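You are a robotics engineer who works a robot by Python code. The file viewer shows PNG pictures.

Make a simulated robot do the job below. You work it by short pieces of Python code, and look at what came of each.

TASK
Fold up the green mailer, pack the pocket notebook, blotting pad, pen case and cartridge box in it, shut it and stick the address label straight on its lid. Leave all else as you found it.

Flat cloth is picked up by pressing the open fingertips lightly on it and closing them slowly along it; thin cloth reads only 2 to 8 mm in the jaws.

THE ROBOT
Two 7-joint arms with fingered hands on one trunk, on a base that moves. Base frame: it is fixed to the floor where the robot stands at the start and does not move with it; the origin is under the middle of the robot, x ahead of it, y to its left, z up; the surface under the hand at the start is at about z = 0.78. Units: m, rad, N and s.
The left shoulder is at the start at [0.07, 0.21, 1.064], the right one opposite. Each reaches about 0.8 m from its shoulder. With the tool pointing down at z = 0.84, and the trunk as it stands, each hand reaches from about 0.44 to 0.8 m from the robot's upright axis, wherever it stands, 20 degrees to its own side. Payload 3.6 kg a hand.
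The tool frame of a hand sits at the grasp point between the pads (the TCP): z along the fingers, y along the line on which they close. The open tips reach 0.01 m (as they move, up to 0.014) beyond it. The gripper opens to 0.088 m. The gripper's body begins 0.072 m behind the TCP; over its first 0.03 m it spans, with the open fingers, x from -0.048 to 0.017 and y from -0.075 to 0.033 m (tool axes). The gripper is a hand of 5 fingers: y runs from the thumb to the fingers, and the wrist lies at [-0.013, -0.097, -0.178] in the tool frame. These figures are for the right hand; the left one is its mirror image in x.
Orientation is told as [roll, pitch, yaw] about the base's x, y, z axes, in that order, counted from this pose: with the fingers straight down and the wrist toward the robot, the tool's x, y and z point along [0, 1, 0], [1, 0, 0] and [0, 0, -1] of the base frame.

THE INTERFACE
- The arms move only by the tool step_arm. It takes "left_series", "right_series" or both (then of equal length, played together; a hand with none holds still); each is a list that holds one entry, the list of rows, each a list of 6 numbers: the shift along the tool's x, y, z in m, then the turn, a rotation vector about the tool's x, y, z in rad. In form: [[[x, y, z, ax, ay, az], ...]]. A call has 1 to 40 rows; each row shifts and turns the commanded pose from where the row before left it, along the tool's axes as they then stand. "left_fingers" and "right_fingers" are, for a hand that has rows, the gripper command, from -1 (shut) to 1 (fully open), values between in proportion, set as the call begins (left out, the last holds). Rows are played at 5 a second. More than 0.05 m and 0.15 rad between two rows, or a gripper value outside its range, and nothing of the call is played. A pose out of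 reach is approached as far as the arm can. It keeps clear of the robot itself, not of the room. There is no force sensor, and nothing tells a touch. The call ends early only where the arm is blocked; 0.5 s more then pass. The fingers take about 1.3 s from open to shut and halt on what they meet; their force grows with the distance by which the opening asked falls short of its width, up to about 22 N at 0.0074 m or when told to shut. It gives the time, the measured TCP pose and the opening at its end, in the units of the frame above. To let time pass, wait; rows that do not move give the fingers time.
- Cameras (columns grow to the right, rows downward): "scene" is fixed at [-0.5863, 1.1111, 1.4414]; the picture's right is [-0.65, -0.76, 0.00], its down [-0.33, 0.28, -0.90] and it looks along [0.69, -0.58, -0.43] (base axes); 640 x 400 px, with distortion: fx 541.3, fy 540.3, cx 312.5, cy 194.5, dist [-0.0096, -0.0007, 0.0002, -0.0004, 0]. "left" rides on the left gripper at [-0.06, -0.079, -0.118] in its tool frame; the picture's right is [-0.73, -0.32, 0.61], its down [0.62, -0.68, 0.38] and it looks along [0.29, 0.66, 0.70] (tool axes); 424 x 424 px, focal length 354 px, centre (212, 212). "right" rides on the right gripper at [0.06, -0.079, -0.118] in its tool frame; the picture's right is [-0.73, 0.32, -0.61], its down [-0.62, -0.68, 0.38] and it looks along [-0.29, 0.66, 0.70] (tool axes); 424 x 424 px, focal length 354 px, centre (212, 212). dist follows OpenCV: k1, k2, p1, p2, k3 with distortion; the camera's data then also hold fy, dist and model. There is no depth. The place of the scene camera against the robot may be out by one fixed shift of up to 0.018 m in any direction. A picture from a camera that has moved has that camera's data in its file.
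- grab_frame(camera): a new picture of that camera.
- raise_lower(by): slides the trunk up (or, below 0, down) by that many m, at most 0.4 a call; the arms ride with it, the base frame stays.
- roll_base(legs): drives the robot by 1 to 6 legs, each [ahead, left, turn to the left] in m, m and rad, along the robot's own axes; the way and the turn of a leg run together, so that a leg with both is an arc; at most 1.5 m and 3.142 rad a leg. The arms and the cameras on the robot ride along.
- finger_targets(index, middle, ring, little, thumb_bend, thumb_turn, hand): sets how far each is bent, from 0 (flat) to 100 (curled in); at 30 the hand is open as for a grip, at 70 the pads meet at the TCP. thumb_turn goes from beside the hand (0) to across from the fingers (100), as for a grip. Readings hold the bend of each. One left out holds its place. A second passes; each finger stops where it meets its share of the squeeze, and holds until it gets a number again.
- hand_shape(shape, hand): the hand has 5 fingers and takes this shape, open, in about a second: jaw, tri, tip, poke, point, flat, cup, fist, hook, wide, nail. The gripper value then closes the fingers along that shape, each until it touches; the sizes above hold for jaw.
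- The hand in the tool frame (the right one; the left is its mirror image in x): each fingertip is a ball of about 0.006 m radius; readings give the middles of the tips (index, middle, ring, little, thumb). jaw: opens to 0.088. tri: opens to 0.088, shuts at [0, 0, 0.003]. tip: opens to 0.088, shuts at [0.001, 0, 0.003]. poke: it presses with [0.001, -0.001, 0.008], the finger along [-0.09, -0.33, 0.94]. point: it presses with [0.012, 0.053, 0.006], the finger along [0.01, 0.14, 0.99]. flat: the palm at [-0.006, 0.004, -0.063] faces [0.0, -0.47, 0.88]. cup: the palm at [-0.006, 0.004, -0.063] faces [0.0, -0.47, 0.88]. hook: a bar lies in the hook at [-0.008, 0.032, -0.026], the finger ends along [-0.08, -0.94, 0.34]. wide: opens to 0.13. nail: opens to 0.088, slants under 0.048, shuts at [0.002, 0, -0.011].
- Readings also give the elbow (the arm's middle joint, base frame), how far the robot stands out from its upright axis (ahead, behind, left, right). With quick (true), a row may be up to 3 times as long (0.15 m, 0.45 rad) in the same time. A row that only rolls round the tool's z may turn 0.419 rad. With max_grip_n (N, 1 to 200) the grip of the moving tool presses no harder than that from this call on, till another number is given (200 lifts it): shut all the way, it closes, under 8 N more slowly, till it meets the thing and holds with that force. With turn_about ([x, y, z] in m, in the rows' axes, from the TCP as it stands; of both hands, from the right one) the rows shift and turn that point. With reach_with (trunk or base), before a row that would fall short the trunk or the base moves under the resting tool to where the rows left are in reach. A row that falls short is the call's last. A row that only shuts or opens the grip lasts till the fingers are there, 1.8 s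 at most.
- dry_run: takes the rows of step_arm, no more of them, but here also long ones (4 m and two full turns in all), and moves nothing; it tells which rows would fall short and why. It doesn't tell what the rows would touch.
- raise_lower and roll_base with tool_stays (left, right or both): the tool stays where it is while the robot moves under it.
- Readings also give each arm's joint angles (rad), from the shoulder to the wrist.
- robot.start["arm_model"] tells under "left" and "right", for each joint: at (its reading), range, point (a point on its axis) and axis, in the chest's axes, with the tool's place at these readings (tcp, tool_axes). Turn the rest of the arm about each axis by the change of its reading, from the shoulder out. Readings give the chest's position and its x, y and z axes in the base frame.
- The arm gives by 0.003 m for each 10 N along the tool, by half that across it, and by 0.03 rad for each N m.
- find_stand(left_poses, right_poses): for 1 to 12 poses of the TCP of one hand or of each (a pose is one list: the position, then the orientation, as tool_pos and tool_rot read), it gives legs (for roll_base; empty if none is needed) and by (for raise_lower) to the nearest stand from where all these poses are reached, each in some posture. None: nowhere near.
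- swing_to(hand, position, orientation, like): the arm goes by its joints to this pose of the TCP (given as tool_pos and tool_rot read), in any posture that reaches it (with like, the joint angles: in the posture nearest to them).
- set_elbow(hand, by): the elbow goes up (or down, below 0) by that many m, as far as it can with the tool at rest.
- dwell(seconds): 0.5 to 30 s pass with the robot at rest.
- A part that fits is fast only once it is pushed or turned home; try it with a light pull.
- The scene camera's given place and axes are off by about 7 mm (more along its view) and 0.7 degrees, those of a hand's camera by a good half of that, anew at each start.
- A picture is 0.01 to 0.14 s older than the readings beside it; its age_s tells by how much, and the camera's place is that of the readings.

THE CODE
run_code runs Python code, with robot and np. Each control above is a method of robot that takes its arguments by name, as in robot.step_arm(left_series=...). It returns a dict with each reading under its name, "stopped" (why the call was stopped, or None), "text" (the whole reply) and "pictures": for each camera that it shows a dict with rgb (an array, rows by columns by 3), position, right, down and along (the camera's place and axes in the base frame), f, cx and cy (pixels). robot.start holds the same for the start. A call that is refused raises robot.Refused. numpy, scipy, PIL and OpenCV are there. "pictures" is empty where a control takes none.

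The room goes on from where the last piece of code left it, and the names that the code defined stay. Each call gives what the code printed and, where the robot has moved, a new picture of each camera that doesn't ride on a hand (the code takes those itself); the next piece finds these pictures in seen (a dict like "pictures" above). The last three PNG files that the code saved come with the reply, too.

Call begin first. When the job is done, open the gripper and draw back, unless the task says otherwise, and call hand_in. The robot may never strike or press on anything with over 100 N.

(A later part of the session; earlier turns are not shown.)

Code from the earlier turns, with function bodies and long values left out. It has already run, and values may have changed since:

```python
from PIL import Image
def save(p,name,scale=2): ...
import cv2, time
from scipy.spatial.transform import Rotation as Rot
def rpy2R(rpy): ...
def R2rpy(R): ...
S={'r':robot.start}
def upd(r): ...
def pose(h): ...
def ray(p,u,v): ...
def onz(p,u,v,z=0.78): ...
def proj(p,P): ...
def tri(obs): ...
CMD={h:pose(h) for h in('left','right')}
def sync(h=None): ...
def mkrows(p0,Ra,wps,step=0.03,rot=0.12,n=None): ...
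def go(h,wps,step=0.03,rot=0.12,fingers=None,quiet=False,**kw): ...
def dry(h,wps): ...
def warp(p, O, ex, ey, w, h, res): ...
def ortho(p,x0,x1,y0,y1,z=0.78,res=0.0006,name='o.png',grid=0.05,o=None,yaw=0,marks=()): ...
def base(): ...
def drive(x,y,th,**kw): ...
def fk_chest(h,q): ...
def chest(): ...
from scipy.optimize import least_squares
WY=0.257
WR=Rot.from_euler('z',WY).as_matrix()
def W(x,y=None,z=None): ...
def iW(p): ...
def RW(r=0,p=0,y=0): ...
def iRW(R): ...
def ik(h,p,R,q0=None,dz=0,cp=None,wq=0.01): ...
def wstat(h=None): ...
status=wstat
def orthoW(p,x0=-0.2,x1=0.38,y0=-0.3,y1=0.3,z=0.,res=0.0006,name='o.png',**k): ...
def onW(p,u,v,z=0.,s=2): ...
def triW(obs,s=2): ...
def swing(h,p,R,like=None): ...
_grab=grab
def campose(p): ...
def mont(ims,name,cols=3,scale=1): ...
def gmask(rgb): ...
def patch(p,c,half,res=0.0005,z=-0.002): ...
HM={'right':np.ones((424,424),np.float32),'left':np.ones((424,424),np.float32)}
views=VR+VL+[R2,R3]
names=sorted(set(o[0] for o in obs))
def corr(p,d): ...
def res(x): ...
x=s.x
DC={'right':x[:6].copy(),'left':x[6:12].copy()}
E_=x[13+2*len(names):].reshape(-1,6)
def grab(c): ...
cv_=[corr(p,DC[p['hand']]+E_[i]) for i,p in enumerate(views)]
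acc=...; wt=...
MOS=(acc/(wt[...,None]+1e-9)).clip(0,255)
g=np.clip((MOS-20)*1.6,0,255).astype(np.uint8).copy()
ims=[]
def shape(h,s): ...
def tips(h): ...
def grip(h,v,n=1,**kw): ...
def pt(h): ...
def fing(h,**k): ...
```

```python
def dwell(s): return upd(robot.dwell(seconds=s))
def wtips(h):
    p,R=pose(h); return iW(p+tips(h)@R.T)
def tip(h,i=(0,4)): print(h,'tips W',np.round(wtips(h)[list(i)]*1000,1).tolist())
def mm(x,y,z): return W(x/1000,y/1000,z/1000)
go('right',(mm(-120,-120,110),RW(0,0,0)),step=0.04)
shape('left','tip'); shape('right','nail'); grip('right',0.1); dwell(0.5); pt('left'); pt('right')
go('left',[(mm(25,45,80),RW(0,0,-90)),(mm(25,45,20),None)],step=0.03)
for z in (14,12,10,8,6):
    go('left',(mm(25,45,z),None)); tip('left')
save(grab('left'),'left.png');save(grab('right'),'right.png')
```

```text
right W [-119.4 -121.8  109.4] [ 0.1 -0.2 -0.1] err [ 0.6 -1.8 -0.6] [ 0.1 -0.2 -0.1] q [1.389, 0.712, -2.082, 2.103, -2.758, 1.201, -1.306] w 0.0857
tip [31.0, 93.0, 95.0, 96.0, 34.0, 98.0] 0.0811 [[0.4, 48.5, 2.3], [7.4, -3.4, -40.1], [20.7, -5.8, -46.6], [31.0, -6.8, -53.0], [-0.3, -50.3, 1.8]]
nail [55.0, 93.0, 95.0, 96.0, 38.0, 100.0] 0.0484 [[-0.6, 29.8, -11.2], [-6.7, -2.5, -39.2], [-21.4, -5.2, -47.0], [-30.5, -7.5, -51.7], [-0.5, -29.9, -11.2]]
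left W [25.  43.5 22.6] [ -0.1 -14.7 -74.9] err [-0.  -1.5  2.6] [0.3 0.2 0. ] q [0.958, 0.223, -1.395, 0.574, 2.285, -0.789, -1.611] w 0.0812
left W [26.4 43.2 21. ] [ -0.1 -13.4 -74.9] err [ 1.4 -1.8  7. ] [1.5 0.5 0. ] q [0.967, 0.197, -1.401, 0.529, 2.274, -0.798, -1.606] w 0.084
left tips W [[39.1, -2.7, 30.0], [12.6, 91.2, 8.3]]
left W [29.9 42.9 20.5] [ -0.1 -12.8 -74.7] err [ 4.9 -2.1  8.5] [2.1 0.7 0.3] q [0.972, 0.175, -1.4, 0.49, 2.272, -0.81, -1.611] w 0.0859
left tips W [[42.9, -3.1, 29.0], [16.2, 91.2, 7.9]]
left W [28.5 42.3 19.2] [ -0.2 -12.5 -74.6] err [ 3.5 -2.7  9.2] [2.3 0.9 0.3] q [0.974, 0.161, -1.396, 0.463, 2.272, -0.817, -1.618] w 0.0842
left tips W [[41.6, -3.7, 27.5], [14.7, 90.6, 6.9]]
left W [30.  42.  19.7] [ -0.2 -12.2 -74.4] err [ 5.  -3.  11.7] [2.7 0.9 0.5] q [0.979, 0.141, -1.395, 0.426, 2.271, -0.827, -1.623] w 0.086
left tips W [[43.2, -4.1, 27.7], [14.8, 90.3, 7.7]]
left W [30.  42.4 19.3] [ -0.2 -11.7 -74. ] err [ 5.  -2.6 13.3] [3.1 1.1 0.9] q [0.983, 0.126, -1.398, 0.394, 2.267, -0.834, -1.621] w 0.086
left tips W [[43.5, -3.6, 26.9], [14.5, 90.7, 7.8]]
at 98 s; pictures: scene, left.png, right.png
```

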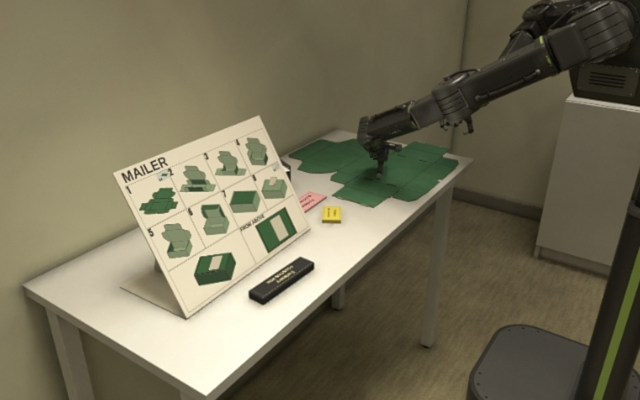

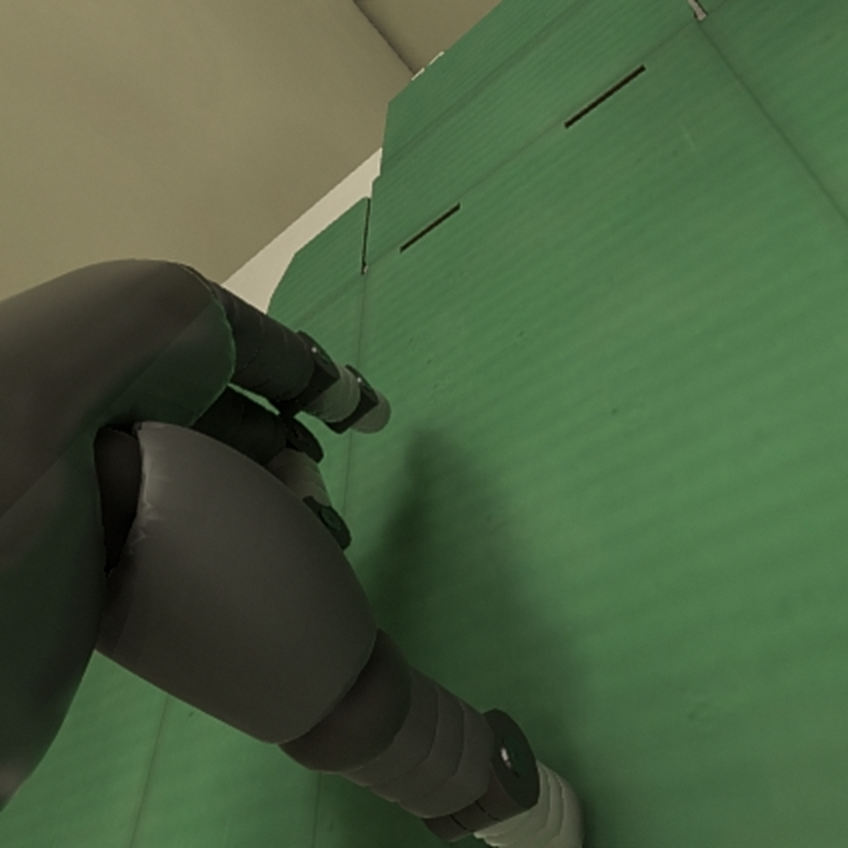

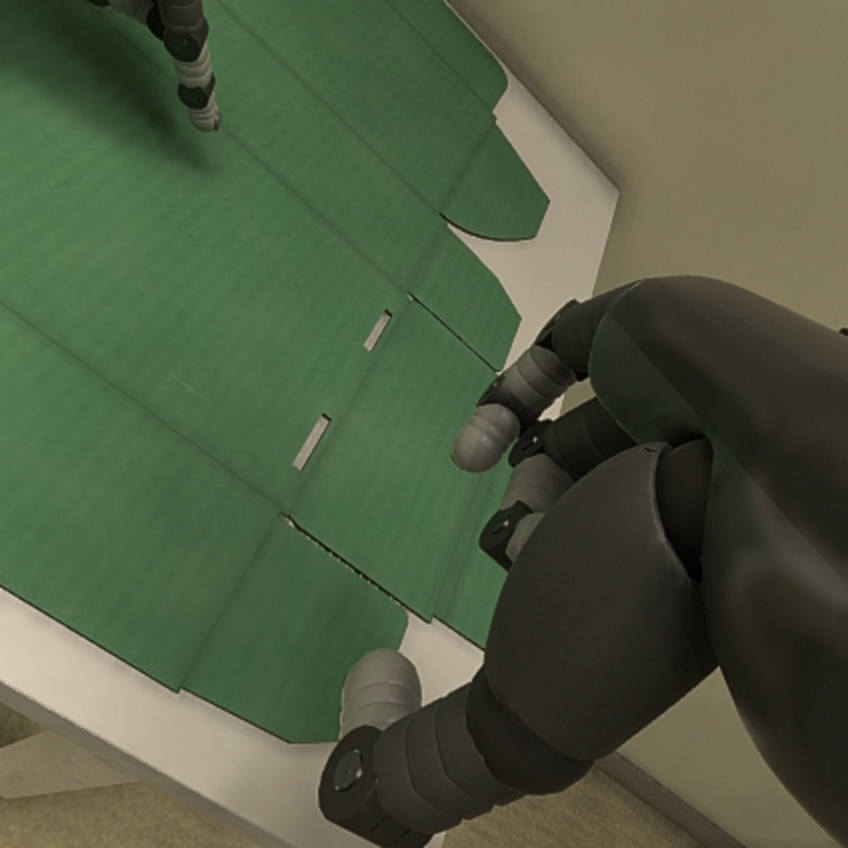

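```python
def fill(h,wps):
    if isinstance(wps,tuple): wps=[wps]
    out=[];Rp=CMD[h][1]
    for p,R in wps:
        Rp=Rp if R is None else R; out.append((np.array(p,float),Rp))
    return out
def go(h,wps,step=0.03,rot=0.12,fingers=None,quiet=False,**kw):
    wps=fill(h,wps); rows=mkrows(*CMD[h],wps,step,rot)
    for i in range(0,len(rows),40):
        a={h+'_series':[rows[i:i+40]]}
        if fingers is not None and i==0: a[h+'_fingers']=fingers
        r=upd(robot.step_arm(**a,**kw))
        if r['stopped']:
            print('STOPPED',h,r['stopped']); CMD[h]=wps[-1]; status(h); sync(h); raise RuntimeError('stopped')
    CMD[h]=wps[-1]
    if not quiet: status(h)
    return True
go('left',(mm(25,45,80),None))
r=upd(robot.raise_lower(by=-0.1,tool_stays='both')); print(r['stopped'],r['chest position']); wstat()
go('left',(mm(25,45,60),RW(0,0,-90)))
go('left',(mm(25,45,16),None)); tip('left')
```

```text
left W [23.1 44.5 79.9] [ -0.1 -15.  -75.1] err [-1.9 -0.5 -0.1] [-0.   0.1 -0.1] q [1.075, 0.417, -1.527, 0.963, 2.255, -0.672, -1.354] w 0.08
None [-0.1212, -0.2217, 1.1646]
left W [22.8 44.6 79.7] [ -0.1 -15.  -75.1] err [-2.2 -0.4 -0.3] [-0.   0.1 -0.1] q [1.306, 0.55, -1.646, 1.246, 2.227, -0.646, -1.084] w 0.0812
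right W [-120.4 -124.2  110.2] [-0.1 -0.1 -0.2] err [-0.4 -4.2  0.2] [-0.1 -0.1 -0.2] q [1.616, 0.791, -1.991, 2.285, -2.487, 1.299, -1.41] w 0.0484
left W [25.6 46.5 59.9] [ -0.2  -0.2 -90.1] err [ 0.6  1.5 -0.1] [-0.2  0.2 -0.1] q [1.365, 0.349, -1.709, 0.979, 2.152, -0.963, -1.204] w 0.0812
left W [25.3 44.4 15.7] [  0.    0.1 -90. ] err [ 0.3 -0.6 -0.3] [ 0.1 -0.  -0. ] q [1.271, 0.284, -1.681, 0.848, 2.133, -0.949, -1.293] w 0.0812
left tips W [[25.7, -4.1, 13.3], [24.5, 94.7, 14.4]]
at 104 s; pictures: scene
```

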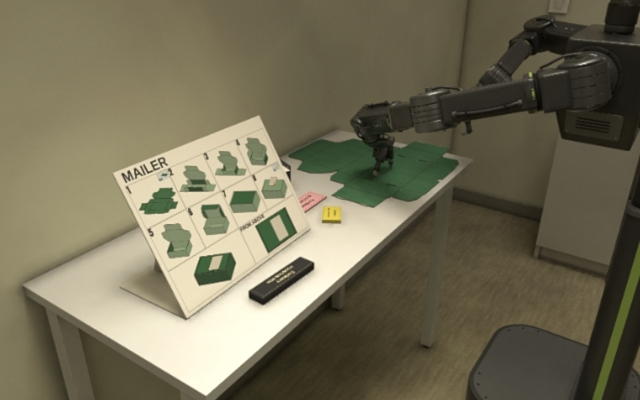

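```python
go('left',(mm(25,45,6.5),None)); tip('left')
def at(P,R,off):  # TCP pose that puts tool point off (mm) at W point P (mm)
    return (mm(*P)-R@(np.array(off)/1000),R)
fing('right',index=0); dwell(0.8); pt('right')
th=tips('right')[4]*1000
go('right',at((-152,-70,40),RW(0,0,0),th)); tip('right')
for z in (12,9,7,5.5):
    go('right',at((-152,-70,z),RW(0,0,0),th)); tip('right')
save(grab('left'),'left.png');save(grab('right'),'right.png')
```

```text
left W [24.4 43.4  9.5] [  0.2  -0.1 -90. ] err [-0.6 -1.6  3. ] [-0.1 -0.2  0. ] q [1.253, 0.269, -1.67, 0.815, 2.135, -0.953, -1.316] w 0.0813
left tips W [[24.9, -5.1, 7.3], [24.2, 94.7, 8.2]]
fingers [0.0, 93.0, 95.0, 96.0, 38.0, 100.0] 0.0966 [[9.0, 79.8, -19.5], [-6.7, -2.5, -39.2], [-21.4, -5.2, -47.0], [-30.5, -7.5, -51.7], [-0.5, -29.9, -11.2]]
right W [-122.4  -71.5   28.1] [-0.1 -0.1 -0.2] err [-0.3 -2.  -0.7] [-0.1 -0.1 -0.2] q [1.452, 0.543, -2.075, 2.093, -2.648, 1.292, -1.232] w 0.0972
right tips W [[-41.0, -61.5, 48.9], [-152.3, -71.9, 39.3]]
right W [-122.1  -71.7    0.2] [-0.1 -0.1 -0.2] err [-0.  -2.2 -0.6] [-0.1 -0.1 -0.2] q [1.391, 0.52, -2.1, 2.028, -2.709, 1.262, -1.211] w 0.0972
right tips W [[-40.7, -61.7, 21.0], [-152.1, -72.1, 11.4]]
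right W [-121.6  -70.3   -3.5] [-0.1 -0.2 -0.2] err [ 0.5 -0.8 -1.3] [-0.1 -0.2 -0.2] q [1.384, 0.517, -2.101, 2.021, -2.716, 1.258, -1.208] w 0.0972
right tips W [[-40.2, -60.3, 17.4], [-151.5, -70.7, 7.6]]
right W [-121.8  -69.7   -3.9] [-0.1 -0.1 -0.2] err [ 0.3 -0.2  0.3] [-0.1 -0.1 -0.2] q [1.382, 0.515, -2.101, 2.018, -2.716, 1.258, -1.21] w 0.0971
right tips W [[-40.4, -59.7, 16.9], [-151.7, -70.1, 7.3]]
right W [-121.7  -69.8   -4. ] [ 0.1  0.1 -0.2] err [ 0.4 -0.3  1.7] [ 0.1  0.1 -0.2] q [1.382, 0.515, -2.1, 2.016, -2.714, 1.255, -1.211] w 0.0971
right tips W [[-40.3, -59.8, 16.6], [-151.6, -70.1, 7.2]]
at 114 s; pictures: scene, left.png, right.png
```

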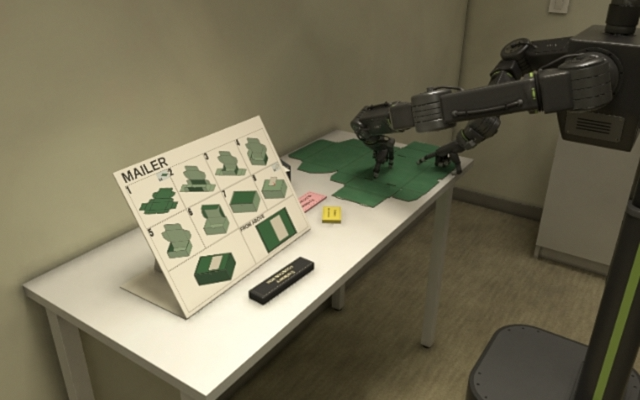

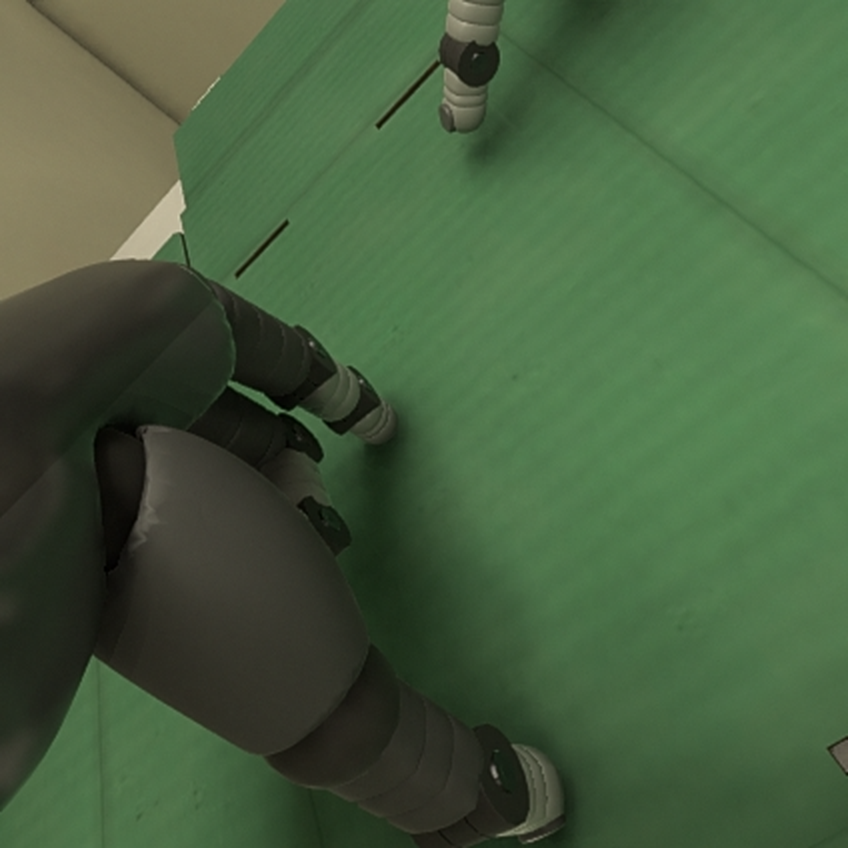

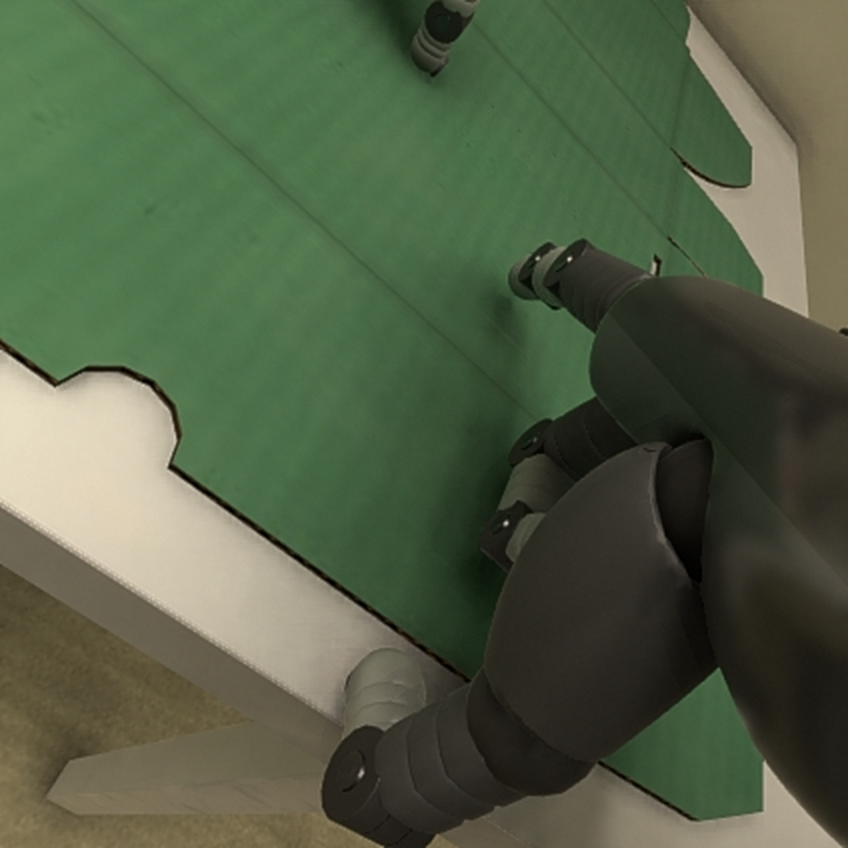

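```python
ims=[]
for X in (-146,-141,-136,-130):
    go('right',at((X,-70,6.2),RW(0,0,0),th),step=0.003,quiet=True); tip('right',[4]); ims.append(grab('right'))
wstat();tip('left')
mont(ims,'m.png',cols=2,scale=1.5)
```

```text
right tips W [[-148.0, -71.6, 8.3]]
right tips W [[-144.6, -71.4, 7.8]]
right tips W [[-139.8, -71.2, 7.6]]
right tips W [[-136.7, -70.8, 7.3]]
left W [24.1 42.7 10.8] [  0.2  -0.7 -89.9] err [-0.9 -2.3  4.3] [-0.7 -0.2  0.1] q [1.274, 0.271, -1.716, 0.817, 2.196, -0.935, -1.333] w 0.0737
right W [-104.1  -70.3   -3.1] [ 0.1  0.3 -0.1] err [-4.  -0.8  1.9] [ 0.1  0.3 -0.1] q [1.396, 0.508, -2.087, 1.951, -2.674, 1.197, -1.255] w 0.0998
left tips W [[24.3, 1.6, 7.1], [24.4, 93.7, 9.5]]
at 121 s; pictures: scene, m.png
```

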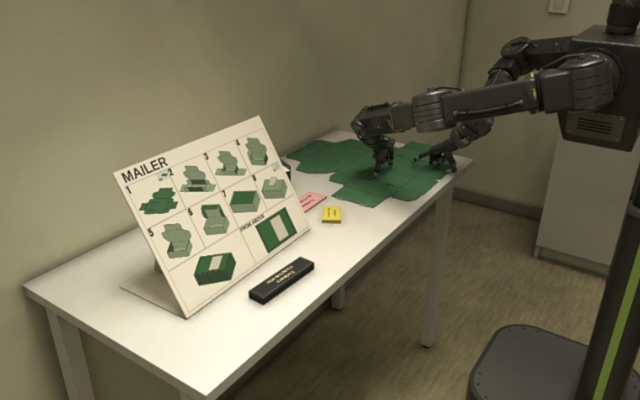

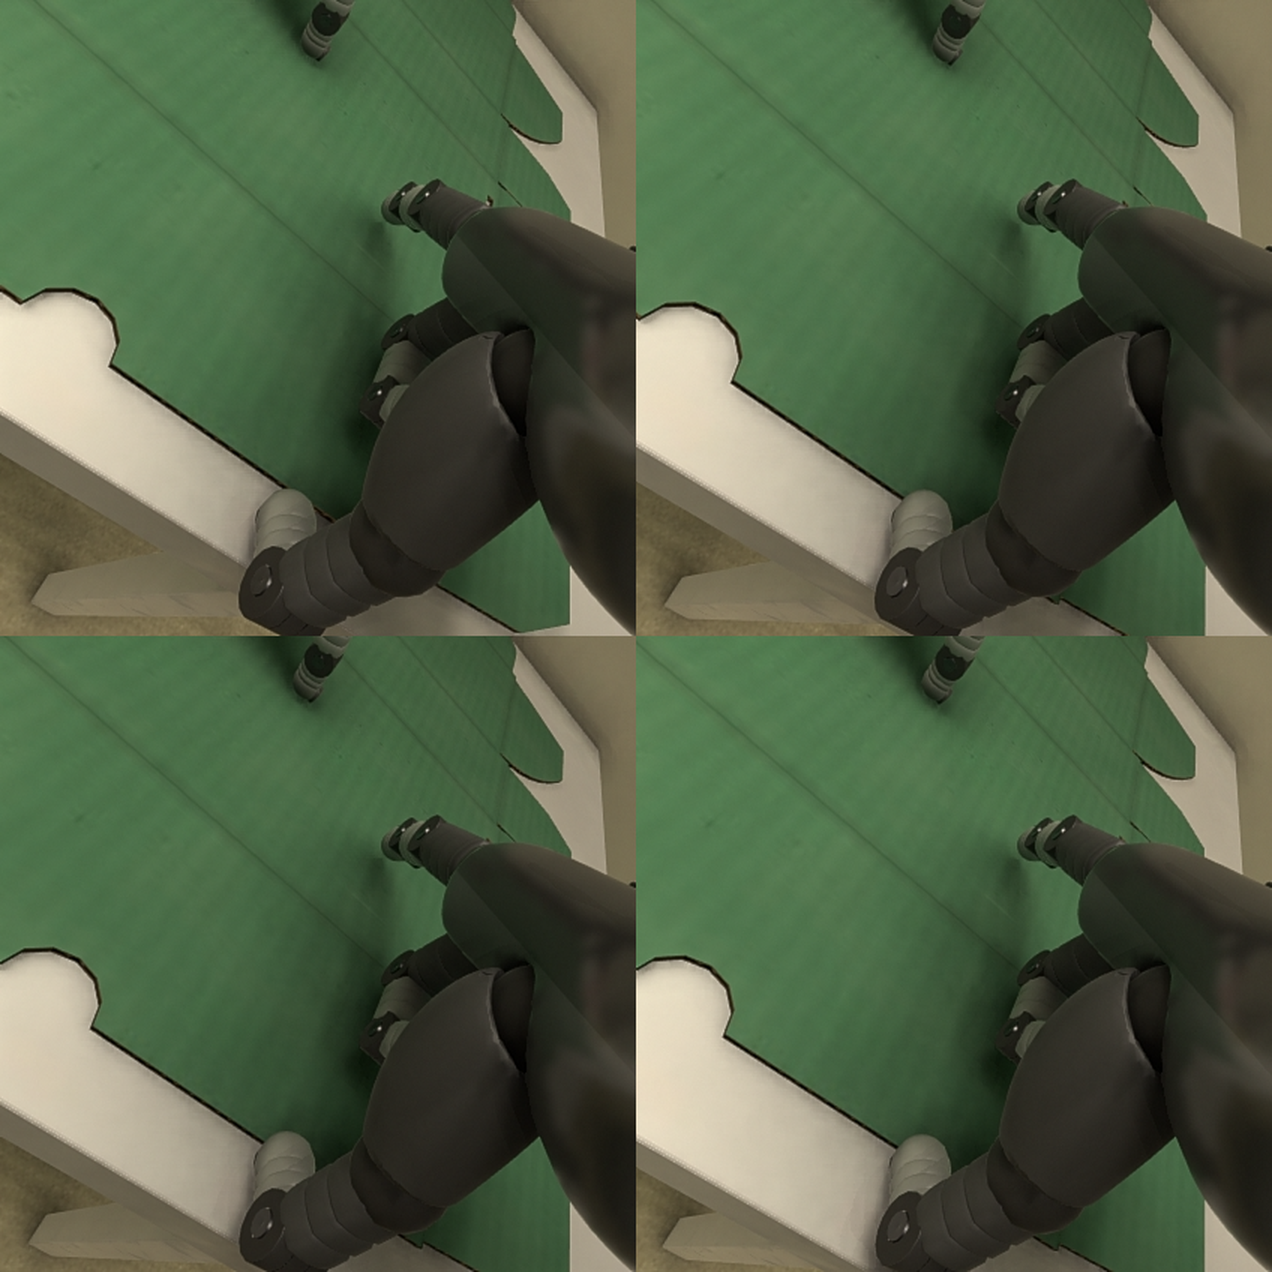

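```python
go('right',at((-131,-70,18),RW(0,0,0),th),step=0.003,quiet=True); tip('right',[4]); wstat()
a=grab('right');b=grab('left');save(a,'right.png');save(b,'left.png')
```

```text
right tips W [[-135.4, -71.2, 16.2]]
left W [25.6 43.1 10.9] [  0.1  -0.8 -89.8] err [ 0.6 -1.9  4.4] [-0.8 -0.1  0.2] q [1.274, 0.274, -1.716, 0.822, 2.196, -0.932, -1.332] w 0.0752
right W [-102.6  -70.6    6.2] [ 0.  -0.3 -0.1] err [-1.5 -1.1 -0.6] [-0.  -0.3 -0.1] q [1.421, 0.511, -2.098, 1.976, -2.669, 1.21, -1.243] w 0.0998
at 124 s; pictures: scene, right.png, left.png
```

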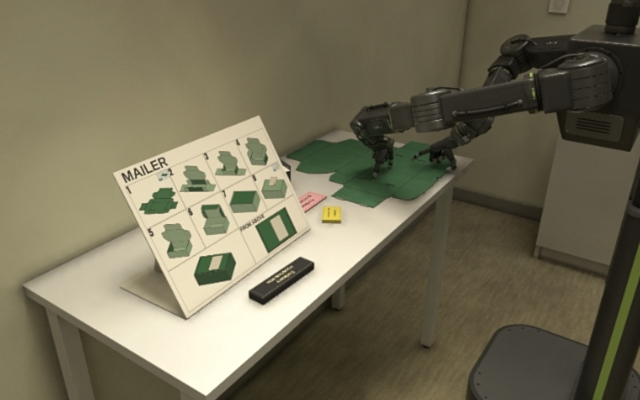

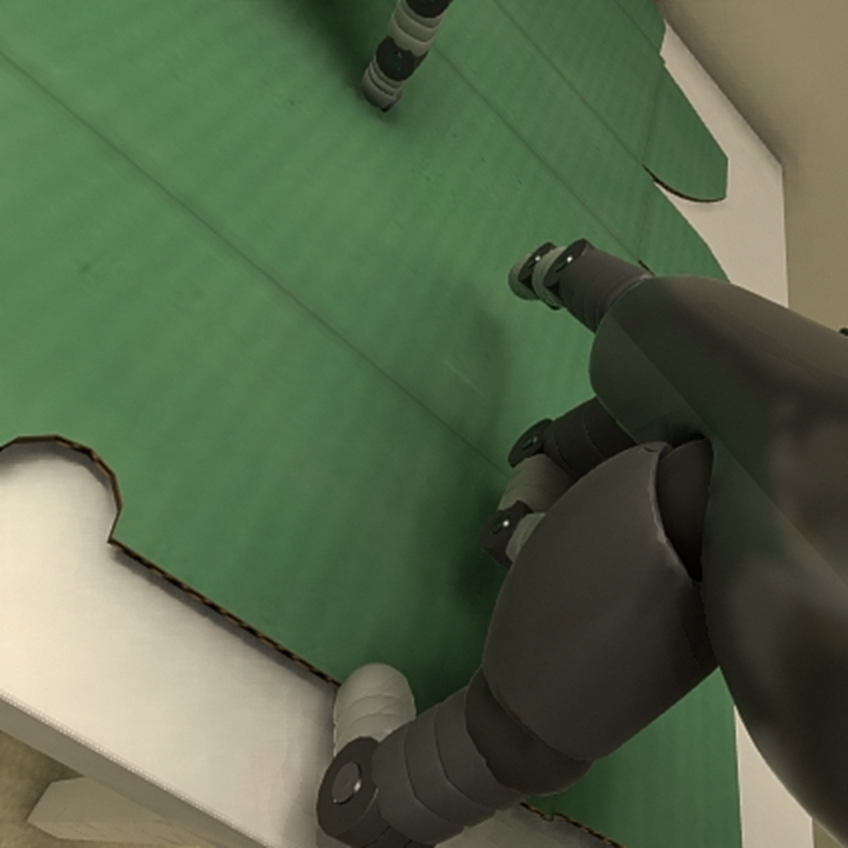

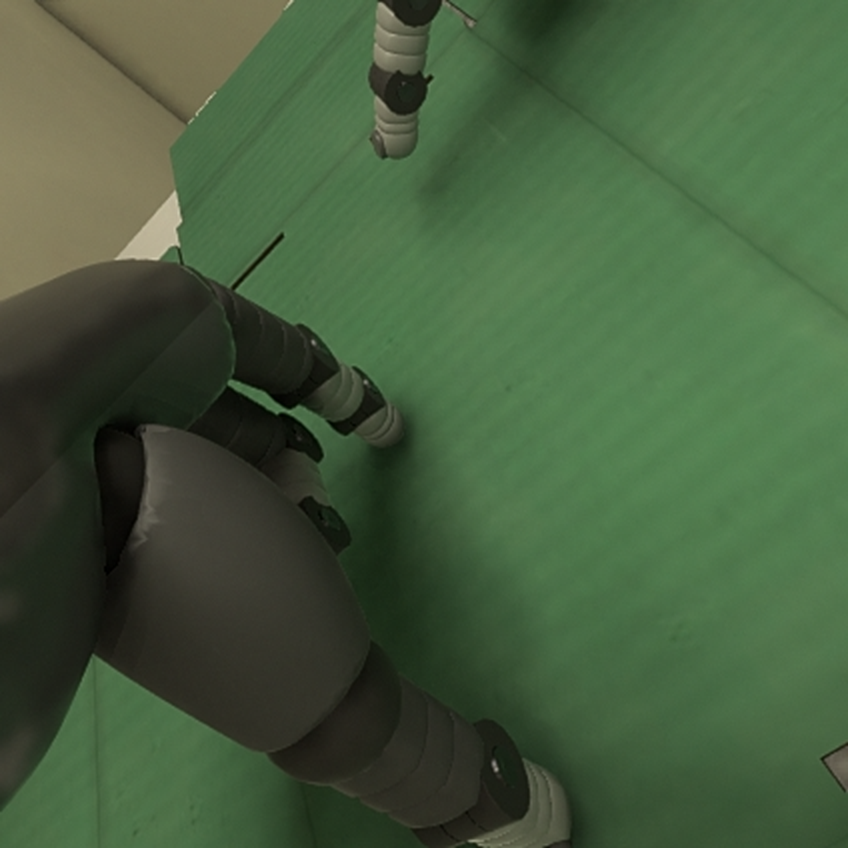

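```python
# panels in flat blank coordinates (mm): name:(parent, hinge point, hinge axis (positive = fold up), polygon)
PAN={'base':(None,None,None,[(-72,-118),(72,-118),(72,118),(-72,118)]),
'F':('base',(-72,0),(0,1),[(-72,-115.5),(-144,-115.5),(-144,-11),(-136,-8),(-133,0),(-136,8),(-144,11),(-144,115.5),(-72,115.5)]),
'B':('base',(72,0),(0,-1),[(72,-115.5),(145,-115.5),(145,115.5),(72,115.5)]),
'lid':('B',(145,0),(0,-1),[(145,-107),(284,-107),(284,107),(145,107)]),
'tuck':('lid',(284,0),(0,-1),[(284,-102),(331,-102),(345,-96),(351,-82),(351,82),(345,96),(331,102),(284,102)])}
for s_,n in((1,'L'),(-1,'R')):
    m=lambda L:[(x_,s_*y_) for x_,y_ in L]
    ear=[(74,115.5),(75,178),(79,182),(127.5,182),(140,157),(142,115.5)]
    PAN['eF'+n]=('F',(0,s_*115.5),(s_,0),m([(-a,b) for a,b in ear]))
    PAN['eB'+n]=('B',(0,s_*115.5),(s_,0),m(ear))
    PAN['d'+n]=('lid',(0,s_*107),(s_,0),m([(146,107),(150,122),(160,138),(180,156),(204,171),(255,171),(277,107)]))
    PAN['o'+n]=('base',(0,s_*118),(s_,0),m([(-73,118),(-73,191),(73,191),(73,118)]))
    PAN['s'+n]=('o'+n,(0,s_*191),(s_,0),m([(-68.5,191),(-68.5,197.5),(68.5,197.5),(68.5,191)]))
    PAN['i'+n]=('s'+n,(0,s_*197.5),(s_,0),m([(-68.5,197.5),(-66,268.5),(-51,268.5),(-49,271.5),(-26,271.5),(-24,268.5),(24,268.5),(26,271.5),(49,271.5),(51,268.5),(66,268.5),(68.5,197.5)]))
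SLOTS=[[(a*22.5,b*109.5),(a*52.5,b*109.5),(a*52.5,b*114),(a*22.5,b*114)] for a in(1,-1) for b in(1,-1)]
M={'x':4.,'y':-4.6,'yaw':0.75,'z':1.7}; M.update({k:0. for k in PAN if k!='base'})
def PT(n,M):
    if n=='base':
        return Rot.from_euler('z',M['yaw'],degrees=True).as_matrix(),np.array([M['x'],M['y'],M['z']])
    par,hp,ax,_=PAN[n]; R,t=PT(par,M); hp=np.array([*hp,0.])
    Q=Rot.from_rotvec(np.array([*ax,0.])*np.radians(M[n])).as_matrix()
    return R@Q, t+R@(hp-Q@hp)
def PP(n,xy,M_=None):  # W mm of flat point xy (optionally with z offset) on panel n
    R,t=PT(n,M if M_ is None else M_); xy=np.array(xy,float)
    if xy.shape[-1]==2: xy=np.concatenate([xy,np.zeros(xy.shape[:-1]+(1,))],-1)
    return xy@R.T+t
def drawpoly(im,p,P,col,s,closed=True):
    P=np.array(P); n=len(P)
    for i in range(n if closed else n-1):
        L=W(np.linspace(P[i],P[(i+1)%n],12)/1000); ok=(L-p['position'])@p['along']>0.02
        uv=(proj(p,L)+0.5)*s-0.5
        for j in range(11):
            if ok[j] and ok[j+1] and np.abs(uv[j:j+2]).max()<5000: cv2.line(im,tuple(np.int32(uv[j]*16)),tuple(np.int32(uv[j+1]*16)),col,1,cv2.LINE_AA,4)
def overlay(p,name=None,s=2,only=None,gain=1.3,crop=None):
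    im=cv2.resize(p['rgb'],None,fx=s,fy=s,interpolation=cv2.INTER_CUBIC); im=np.clip(im*float(gain),0,255).astype(np.uint8); ov=im.copy()
    for n in (PAN if only is None else only): drawpoly(ov,p,PP(n,PAN[n][3]),(255,60,255) if n[0]!='e' else (255,255,0),s)
    if only is None or 'base' in only:
        for sl in SLOTS: drawpoly(ov,p,PP('base',sl),(255,60,60),s)
    im=cv2.addWeighted(im,0.35,ov,0.65,0)
    if crop: im=im[crop[1]:crop[3],crop[0]:crop[2]]
    if name: Image.fromarray(im).save(name)
    return im
def fit(obs,keys,s=2):
    # obs: (pic,panel,(x,y),u,v) ; a pair of flat points instead of one means: pixel lies on that line
    def f(x):
        M_=dict(M); M_.update(dict(zip(keys,x))); r=[]
        for p,n,xy,u,v in obs:
            uv=(np.array([u,v])+0.5)/s-0.5; xy=np.array(xy,float)
            if xy.ndim==1: r+=list(proj(p,W(PP(n,xy,M_)/1000))[0]-uv)
            else:
                o,d=ray(p,*uv); A,B=W(PP(n,xy,M_)/1000)-o; nn=np.cross(A,B); r.append(nn@d/np.linalg.norm(nn)*p['f'])
        return np.array(r)
    q=least_squares(f,[M[k] for k in keys]); M.update(dict(zip(keys,q.x)))
    print({k:round(float(M[k]),1) for k in keys},'res',np.round(q.fun,1))
fl=[(-72,-100),(-72,100)]
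fit([(b,'base',fl,600,107),(b,'base',fl,848,316),(a,'base',fl,0,52),(a,'base',fl,400,385),(a,'F',(-144,-11),111,538),(b,'base',(22.5,-114),281,235)],['x','y','yaw','F'])
overlay(a,'right.png');overlay(b,'left.png')
```

```text
{'x': 9.4, 'y': -2.6, 'yaw': 1.5, 'F': 3.5} res [-6.   0.4  1.5  2.5  0.   0.   2.7 -1.1]
at 124 s; pictures: right.png, left.png
```

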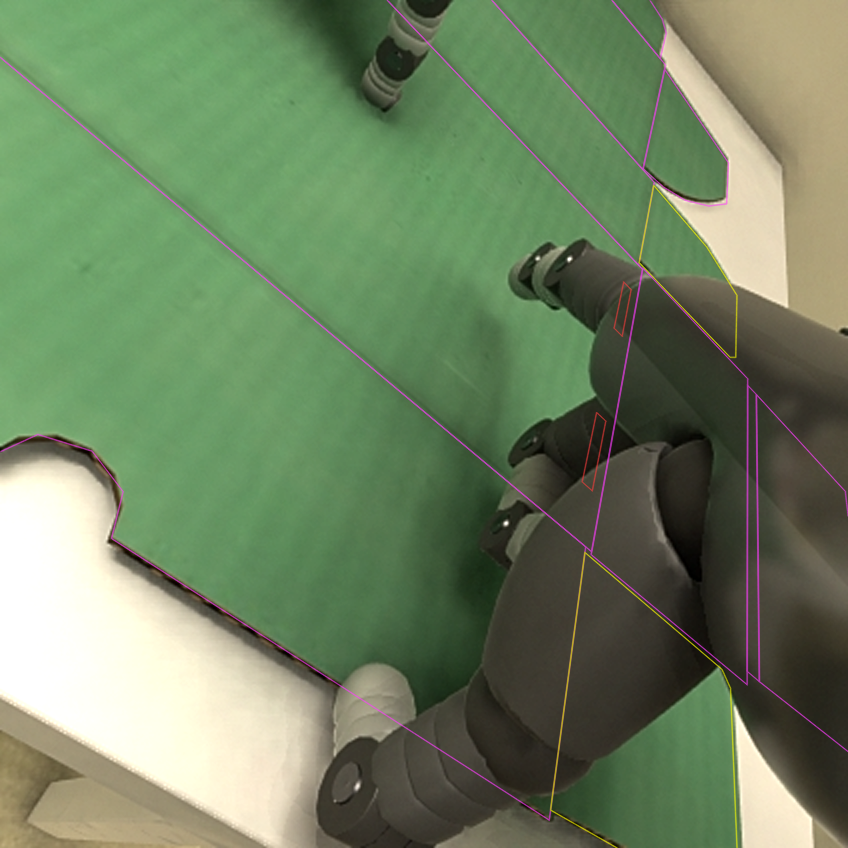

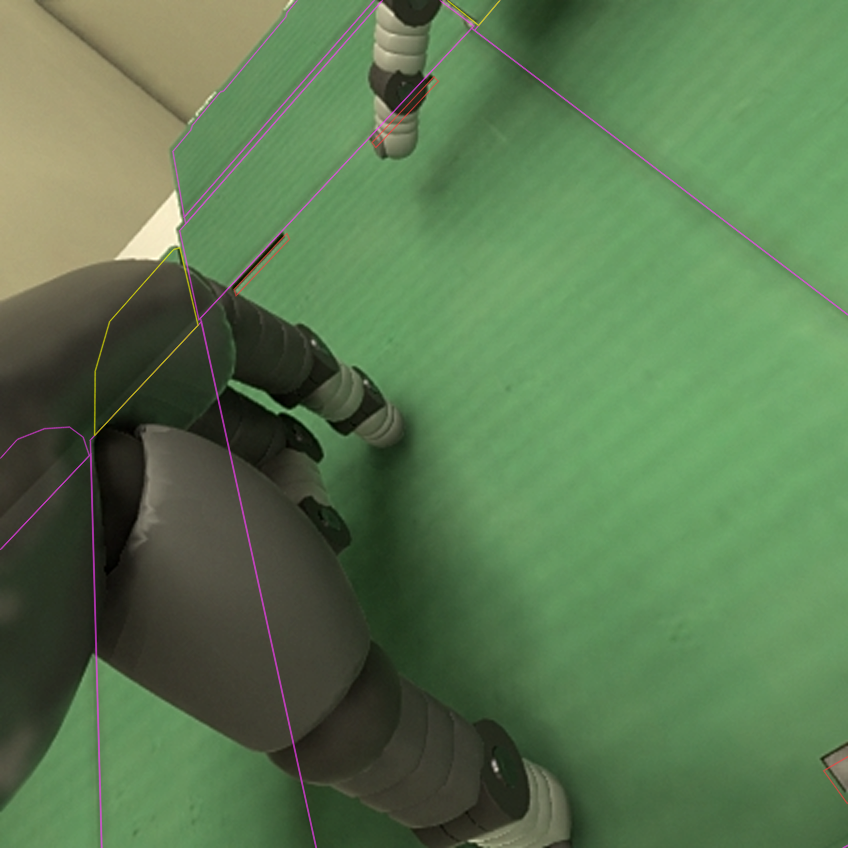

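```python
def Fp(thd,y=-67):
    t=np.radians(thd); E=PP('F',(-144,y),{**M,'F':thd}); 
    return E+np.array([-2.5,0,6.5])+3*np.array([np.cos(t),0,-np.sin(t)])
ims=[]
for seg in ((12,18,24,30),(36,42,48,54,60)):
    go('right',[at(Fp(t),RW(0,0,0),th) for t in seg],step=0.004,quiet=True); tip('right',[4]); wstat(); M['F']=seg[-1]
    ims+=[overlay(grab('right'),s=1.5),overlay(grab('left'),s=1.5)]
mont(ims,'m.png',cols=2)
```

```text
right tips W [[-124.2, -74.8, 42.3]]
left W [25.5 43.1 10.9] [  0.1  -0.8 -90. ] err [ 0.5 -1.9  4.4] [-0.8 -0.1  0. ] q [1.274, 0.274, -1.716, 0.824, 2.196, -0.935, -1.333] w 0.0704
right W [-93.6 -75.   31.6] [ 0.  -0.3 -0.1] err [-0.5 -2.3  0.1] [-0.  -0.3 -0.1] q [1.482, 0.539, -2.075, 2.005, -2.602, 1.21, -1.285] w 0.0973
right tips W [[-98.4, -74.1, 67.8]]
left W [25.5 43.1 10.9] [  0.1  -0.8 -90. ] err [ 0.5 -1.9  4.4] [-0.8 -0.1  0. ] q [1.274, 0.274, -1.716, 0.824, 2.196, -0.935, -1.333] w 0.0704
right W [-67.8 -74.3  57.1] [ 0.  -0.3 -0.1] err [ 0.1 -2.3  0.3] [-0.  -0.3 -0.1] q [1.541, 0.538, -2.04, 1.96, -2.506, 1.176, -1.363] w 0.0973
at 131 s; pictures: scene, m.png
```

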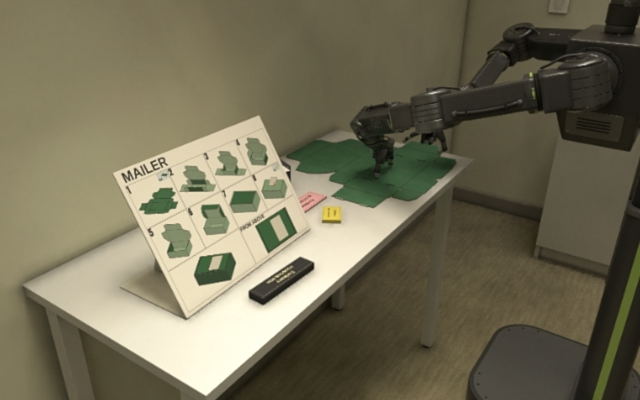

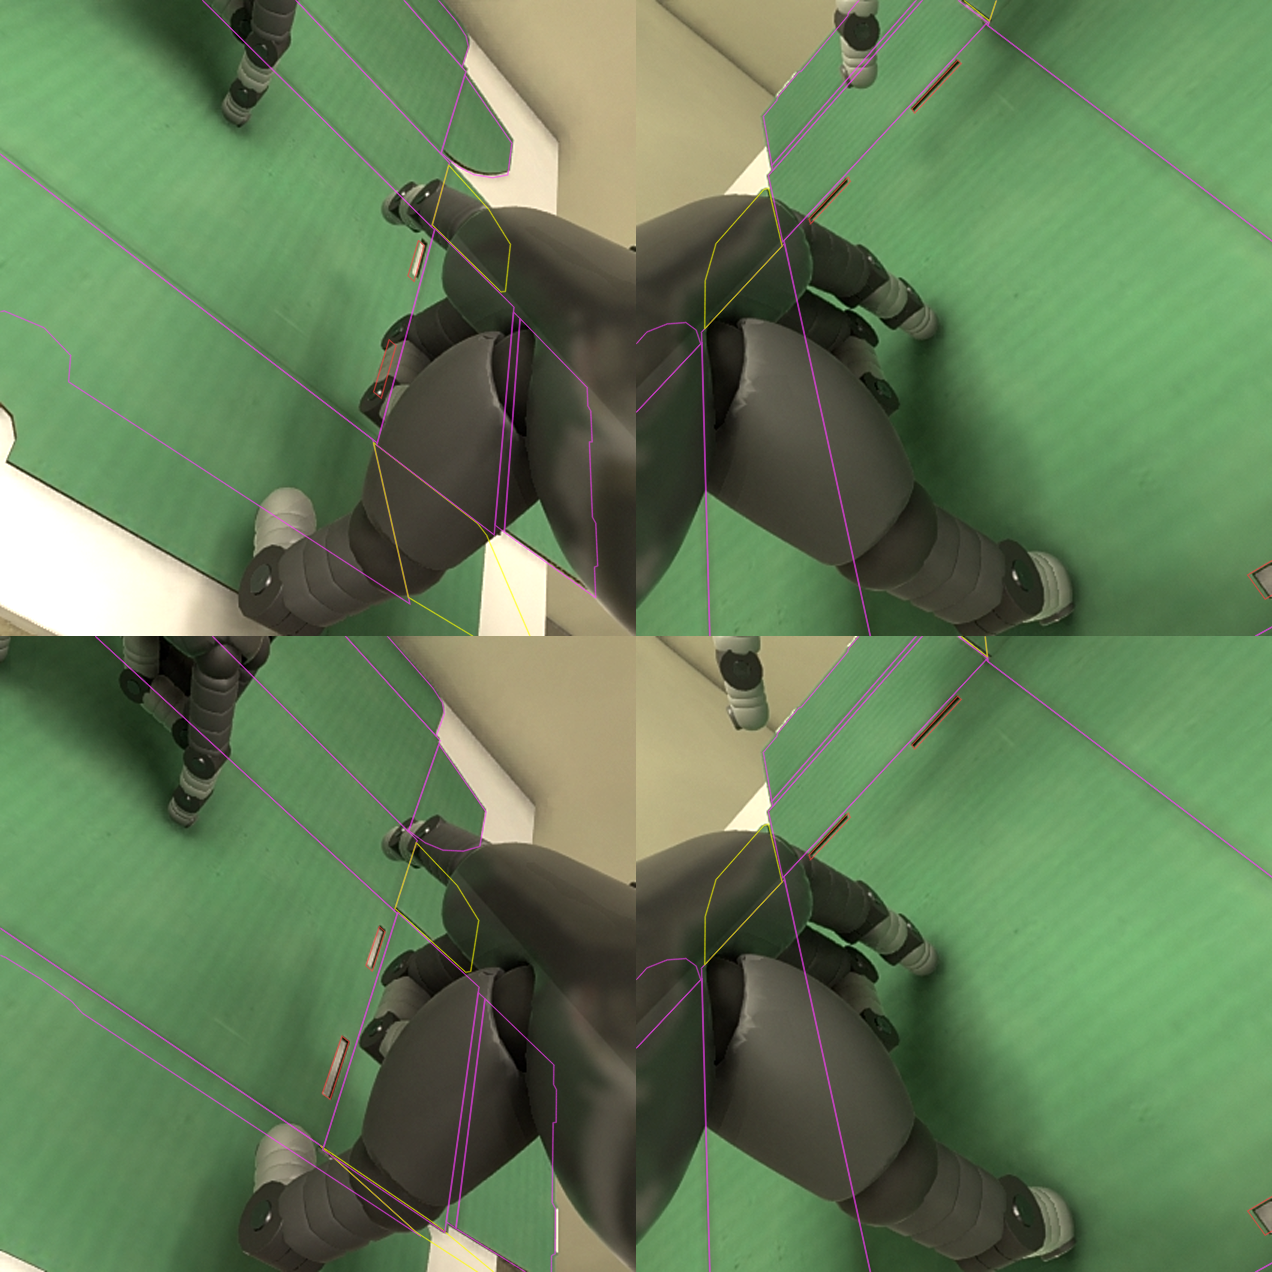

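```python
M['F']=0
go('right',(mm(-100,-120,110),RW(0,0,0)))
go('left',(mm(25,45,60),None))
shape('left','flat'); shape('right','nail'); grip('right',0.1); dwell(0.5); pt('right')
go('left',(mm(-20,60,110),RW(0,-25,-75)))
go('right',(mm(-75,-45,150),RW(0,0,0)))
a=grab('left')
def side(p,h,name,w=0.13,res=0.00015):
    P,R=pose(h); im=warp(p,P-R[:,1]*w/2-R[:,2]*0.08,R[:,1],R[:,2],w,0.1,res)
    im=np.clip(im*1.6,0,255).astype(np.uint8)
    for t in tips(h)[[0,4]]: cv2.circle(im,(int((t[1]+w/2)/res),int((t[2]+0.08)/res)),int(0.006/res),(255,0,0),1)
    if name: Image.fromarray(im).save(name)
    return im
print(iW(a['position']),a['along']@WR)
side(a,'right','s.png'); save(a,'left.png')
```

```text
right W [-100.5 -121.5  107.3] [ 0.1 -0.3 -0.1] err [-0.5 -1.5 -2.7] [ 0.1 -0.3 -0.1] q [1.669, 0.757, -2.04, 2.211, -2.457, 1.227, -1.414] w 0.0973
left W [22.4 45.4 58.6] [  0.1   0.2 -90.1] err [-2.6  0.4 -1.4] [ 0.2 -0.1 -0.1] q [1.37, 0.354, -1.717, 0.997, 2.143, -0.951, -1.19] w 0.0746
nail [54.0, 93.0, 95.0, 96.0, 38.0, 100.0] 0.0485 [[0.5, 29.6, -9.5], [-7.7, -3.5, -40.0], [-20.8, -5.8, -45.9], [-30.5, -7.5, -51.7], [1.4, -30.8, -11.1]]
left W [-19.4  60.4 109.1] [ -0.  -24.9 -75.2] err [ 0.6  0.4 -0.9] [ 0.1  0.  -0.2] q [1.223, 0.766, -1.543, 1.541, 2.3, -0.548, -1.162] w 0.0001
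right W [-75.8 -46.  149.9] [ 0.  -0.2 -0.1] err [-0.8 -1.  -0.1] [-0.  -0.2 -0.1] q [1.834, 0.466, -2.047, 2.058, -2.222, 1.215, -1.339] w 0.0485
[-0.1075  0.1585  0.181 ] [ 0.503  -0.7846 -0.3625]
at 142 s; pictures: scene, s.png, left.png
```

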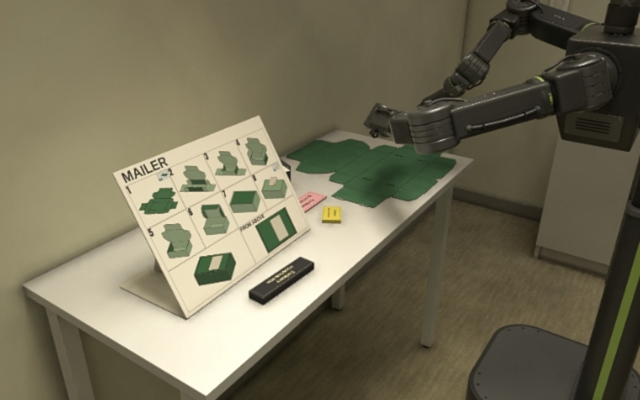

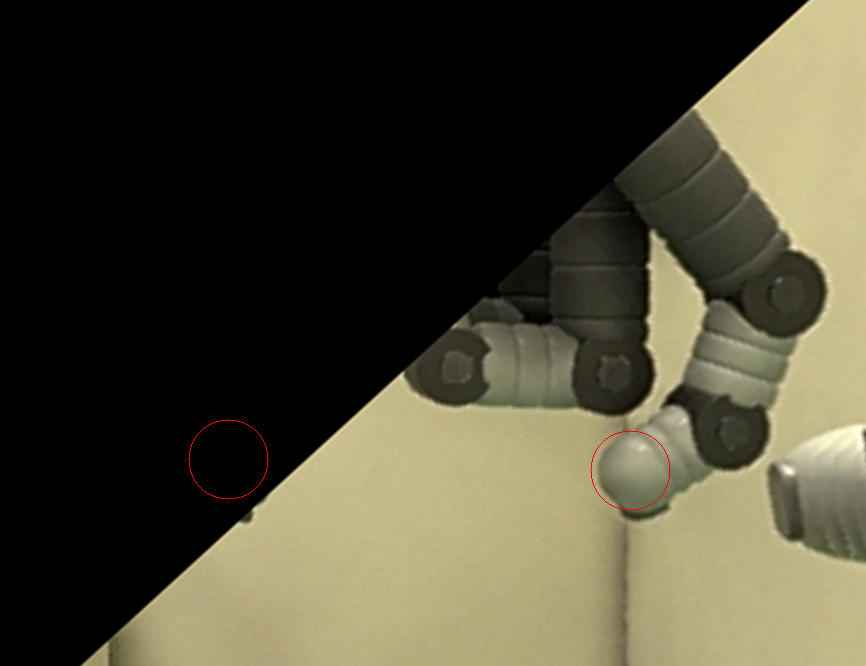

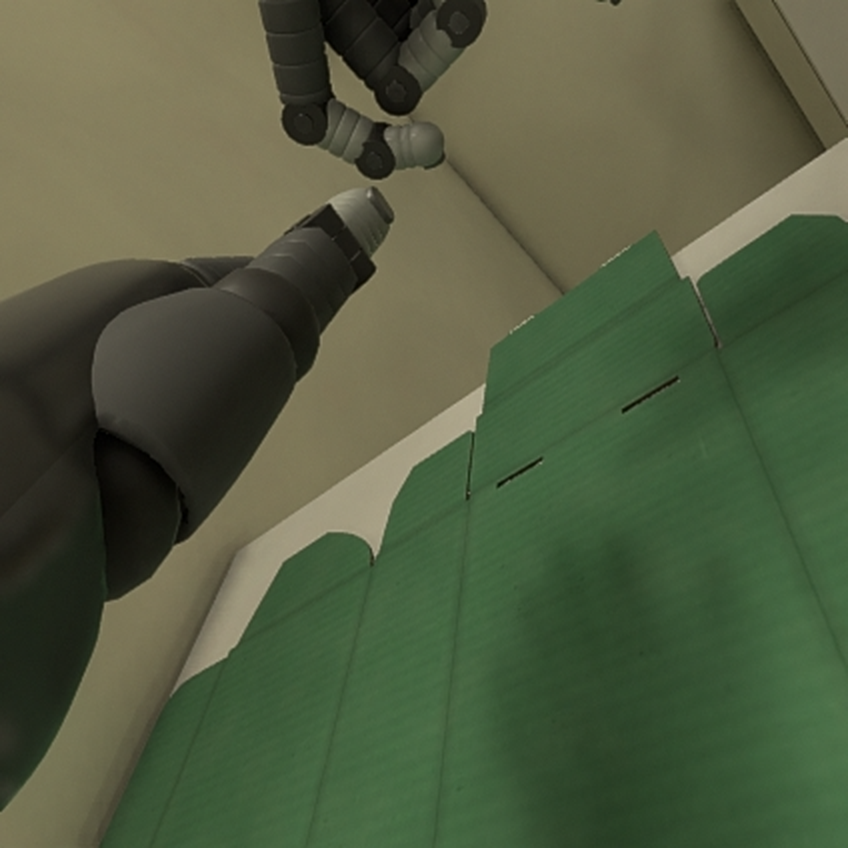

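```python
def driveW(X,Y,yaw=0,**kw):
    p=mm(X,Y,0); drive(p[0],p[1],WY+np.radians(yaw),**kw); print('robot W',np.round(iW([*base()[:2],0.78])[:2]*1000),np.degrees(base()[2]-WY))
go('right',(mm(-130,-230,200),RW(0,10,20)),step=0.04)
shape('right','flat')
go('left',(mm(10,20,90),RW(0,0,-70)))
shape('left','jaw'); dwell(0.7); pt('left')
go('left',(mm(10,0,20),None))
go('left',(mm(10,0,8),None),step=0.005); tip('left',range(5))
go('left',(mm(-55,-85,8),RW(0,0,-71.5)),step=0.008); tip('left',range(5))
M['x']-=65;M['y']-=85;M['yaw']-=1.5
a=grab('right');b=grab('left');overlay(a,'right.png');overlay(b,'left.png')
```

```text
right W [-130.6 -230.8  200. ] [ 0.2  9.9 20.2] err [-0.6 -0.8 -0. ] [ 0.2 -0.1  0.2] q [2.089, 1.213, -2.133, 2.243, -1.789, 1.031, -2.412] w 0.0485
left W [ 9.5 21.7 89.2] [ -0.3   0.2 -69.9] err [-0.5  1.7 -0.8] [0.1 0.3 0.1] q [1.593, 0.412, -1.988, 1.339, 2.046, -0.592, -0.557] w 0.0001
jaw [30.0, 30.0, 30.0, 31.0, 34.0, 97.0] 0.0822 [[-5.5, 50.0, 1.4], [9.6, 50.6, 3.1], [22.9, 49.6, 1.0], [36.1, 47.5, -15.8], [-0.1, -50.0, 1.1]]
left W [10.7 -0.1 20. ] [ -0.3   0.2 -70. ] err [ 0.7 -0.1  0. ] [0.1 0.3 0. ] q [1.419, 0.311, -1.953, 1.171, 2.005, -0.541, -0.625] w 0.0822
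left W [10.   0.5  9.4] [ -0.1  -0.3 -69.9] err [-0.   0.5  1.4] [-0.3 -0.1  0.1] q [1.396, 0.302, -1.965, 1.148, 2.032, -0.513, -0.663] w 0.0824
left tips W [[22.0, -48.4, 8.3], [35.4, -43.1, 8.0], [48.5, -38.2, 8.7], [59.8, -32.3, 25.9], [-7.3, 47.4, 8.0]]
left W [-55.3 -83.9  10.9] [  0.1  -0.5 -71.4] err [-0.3  1.1  2.9] [-0.4 -0.2  0.1] q [1.447, 0.171, -2.054, 1.342, 1.621, -0.401, -0.093] w 0.0817
left tips W [[-44.6, -133.0, 9.9], [-30.6, -127.8, 7.4], [-17.8, -123.6, 10.3], [-6.4, -117.9, 27.5], [-72.7, -37.0, 9.4]]
at 152 s; pictures: scene, right.png, left.png
```

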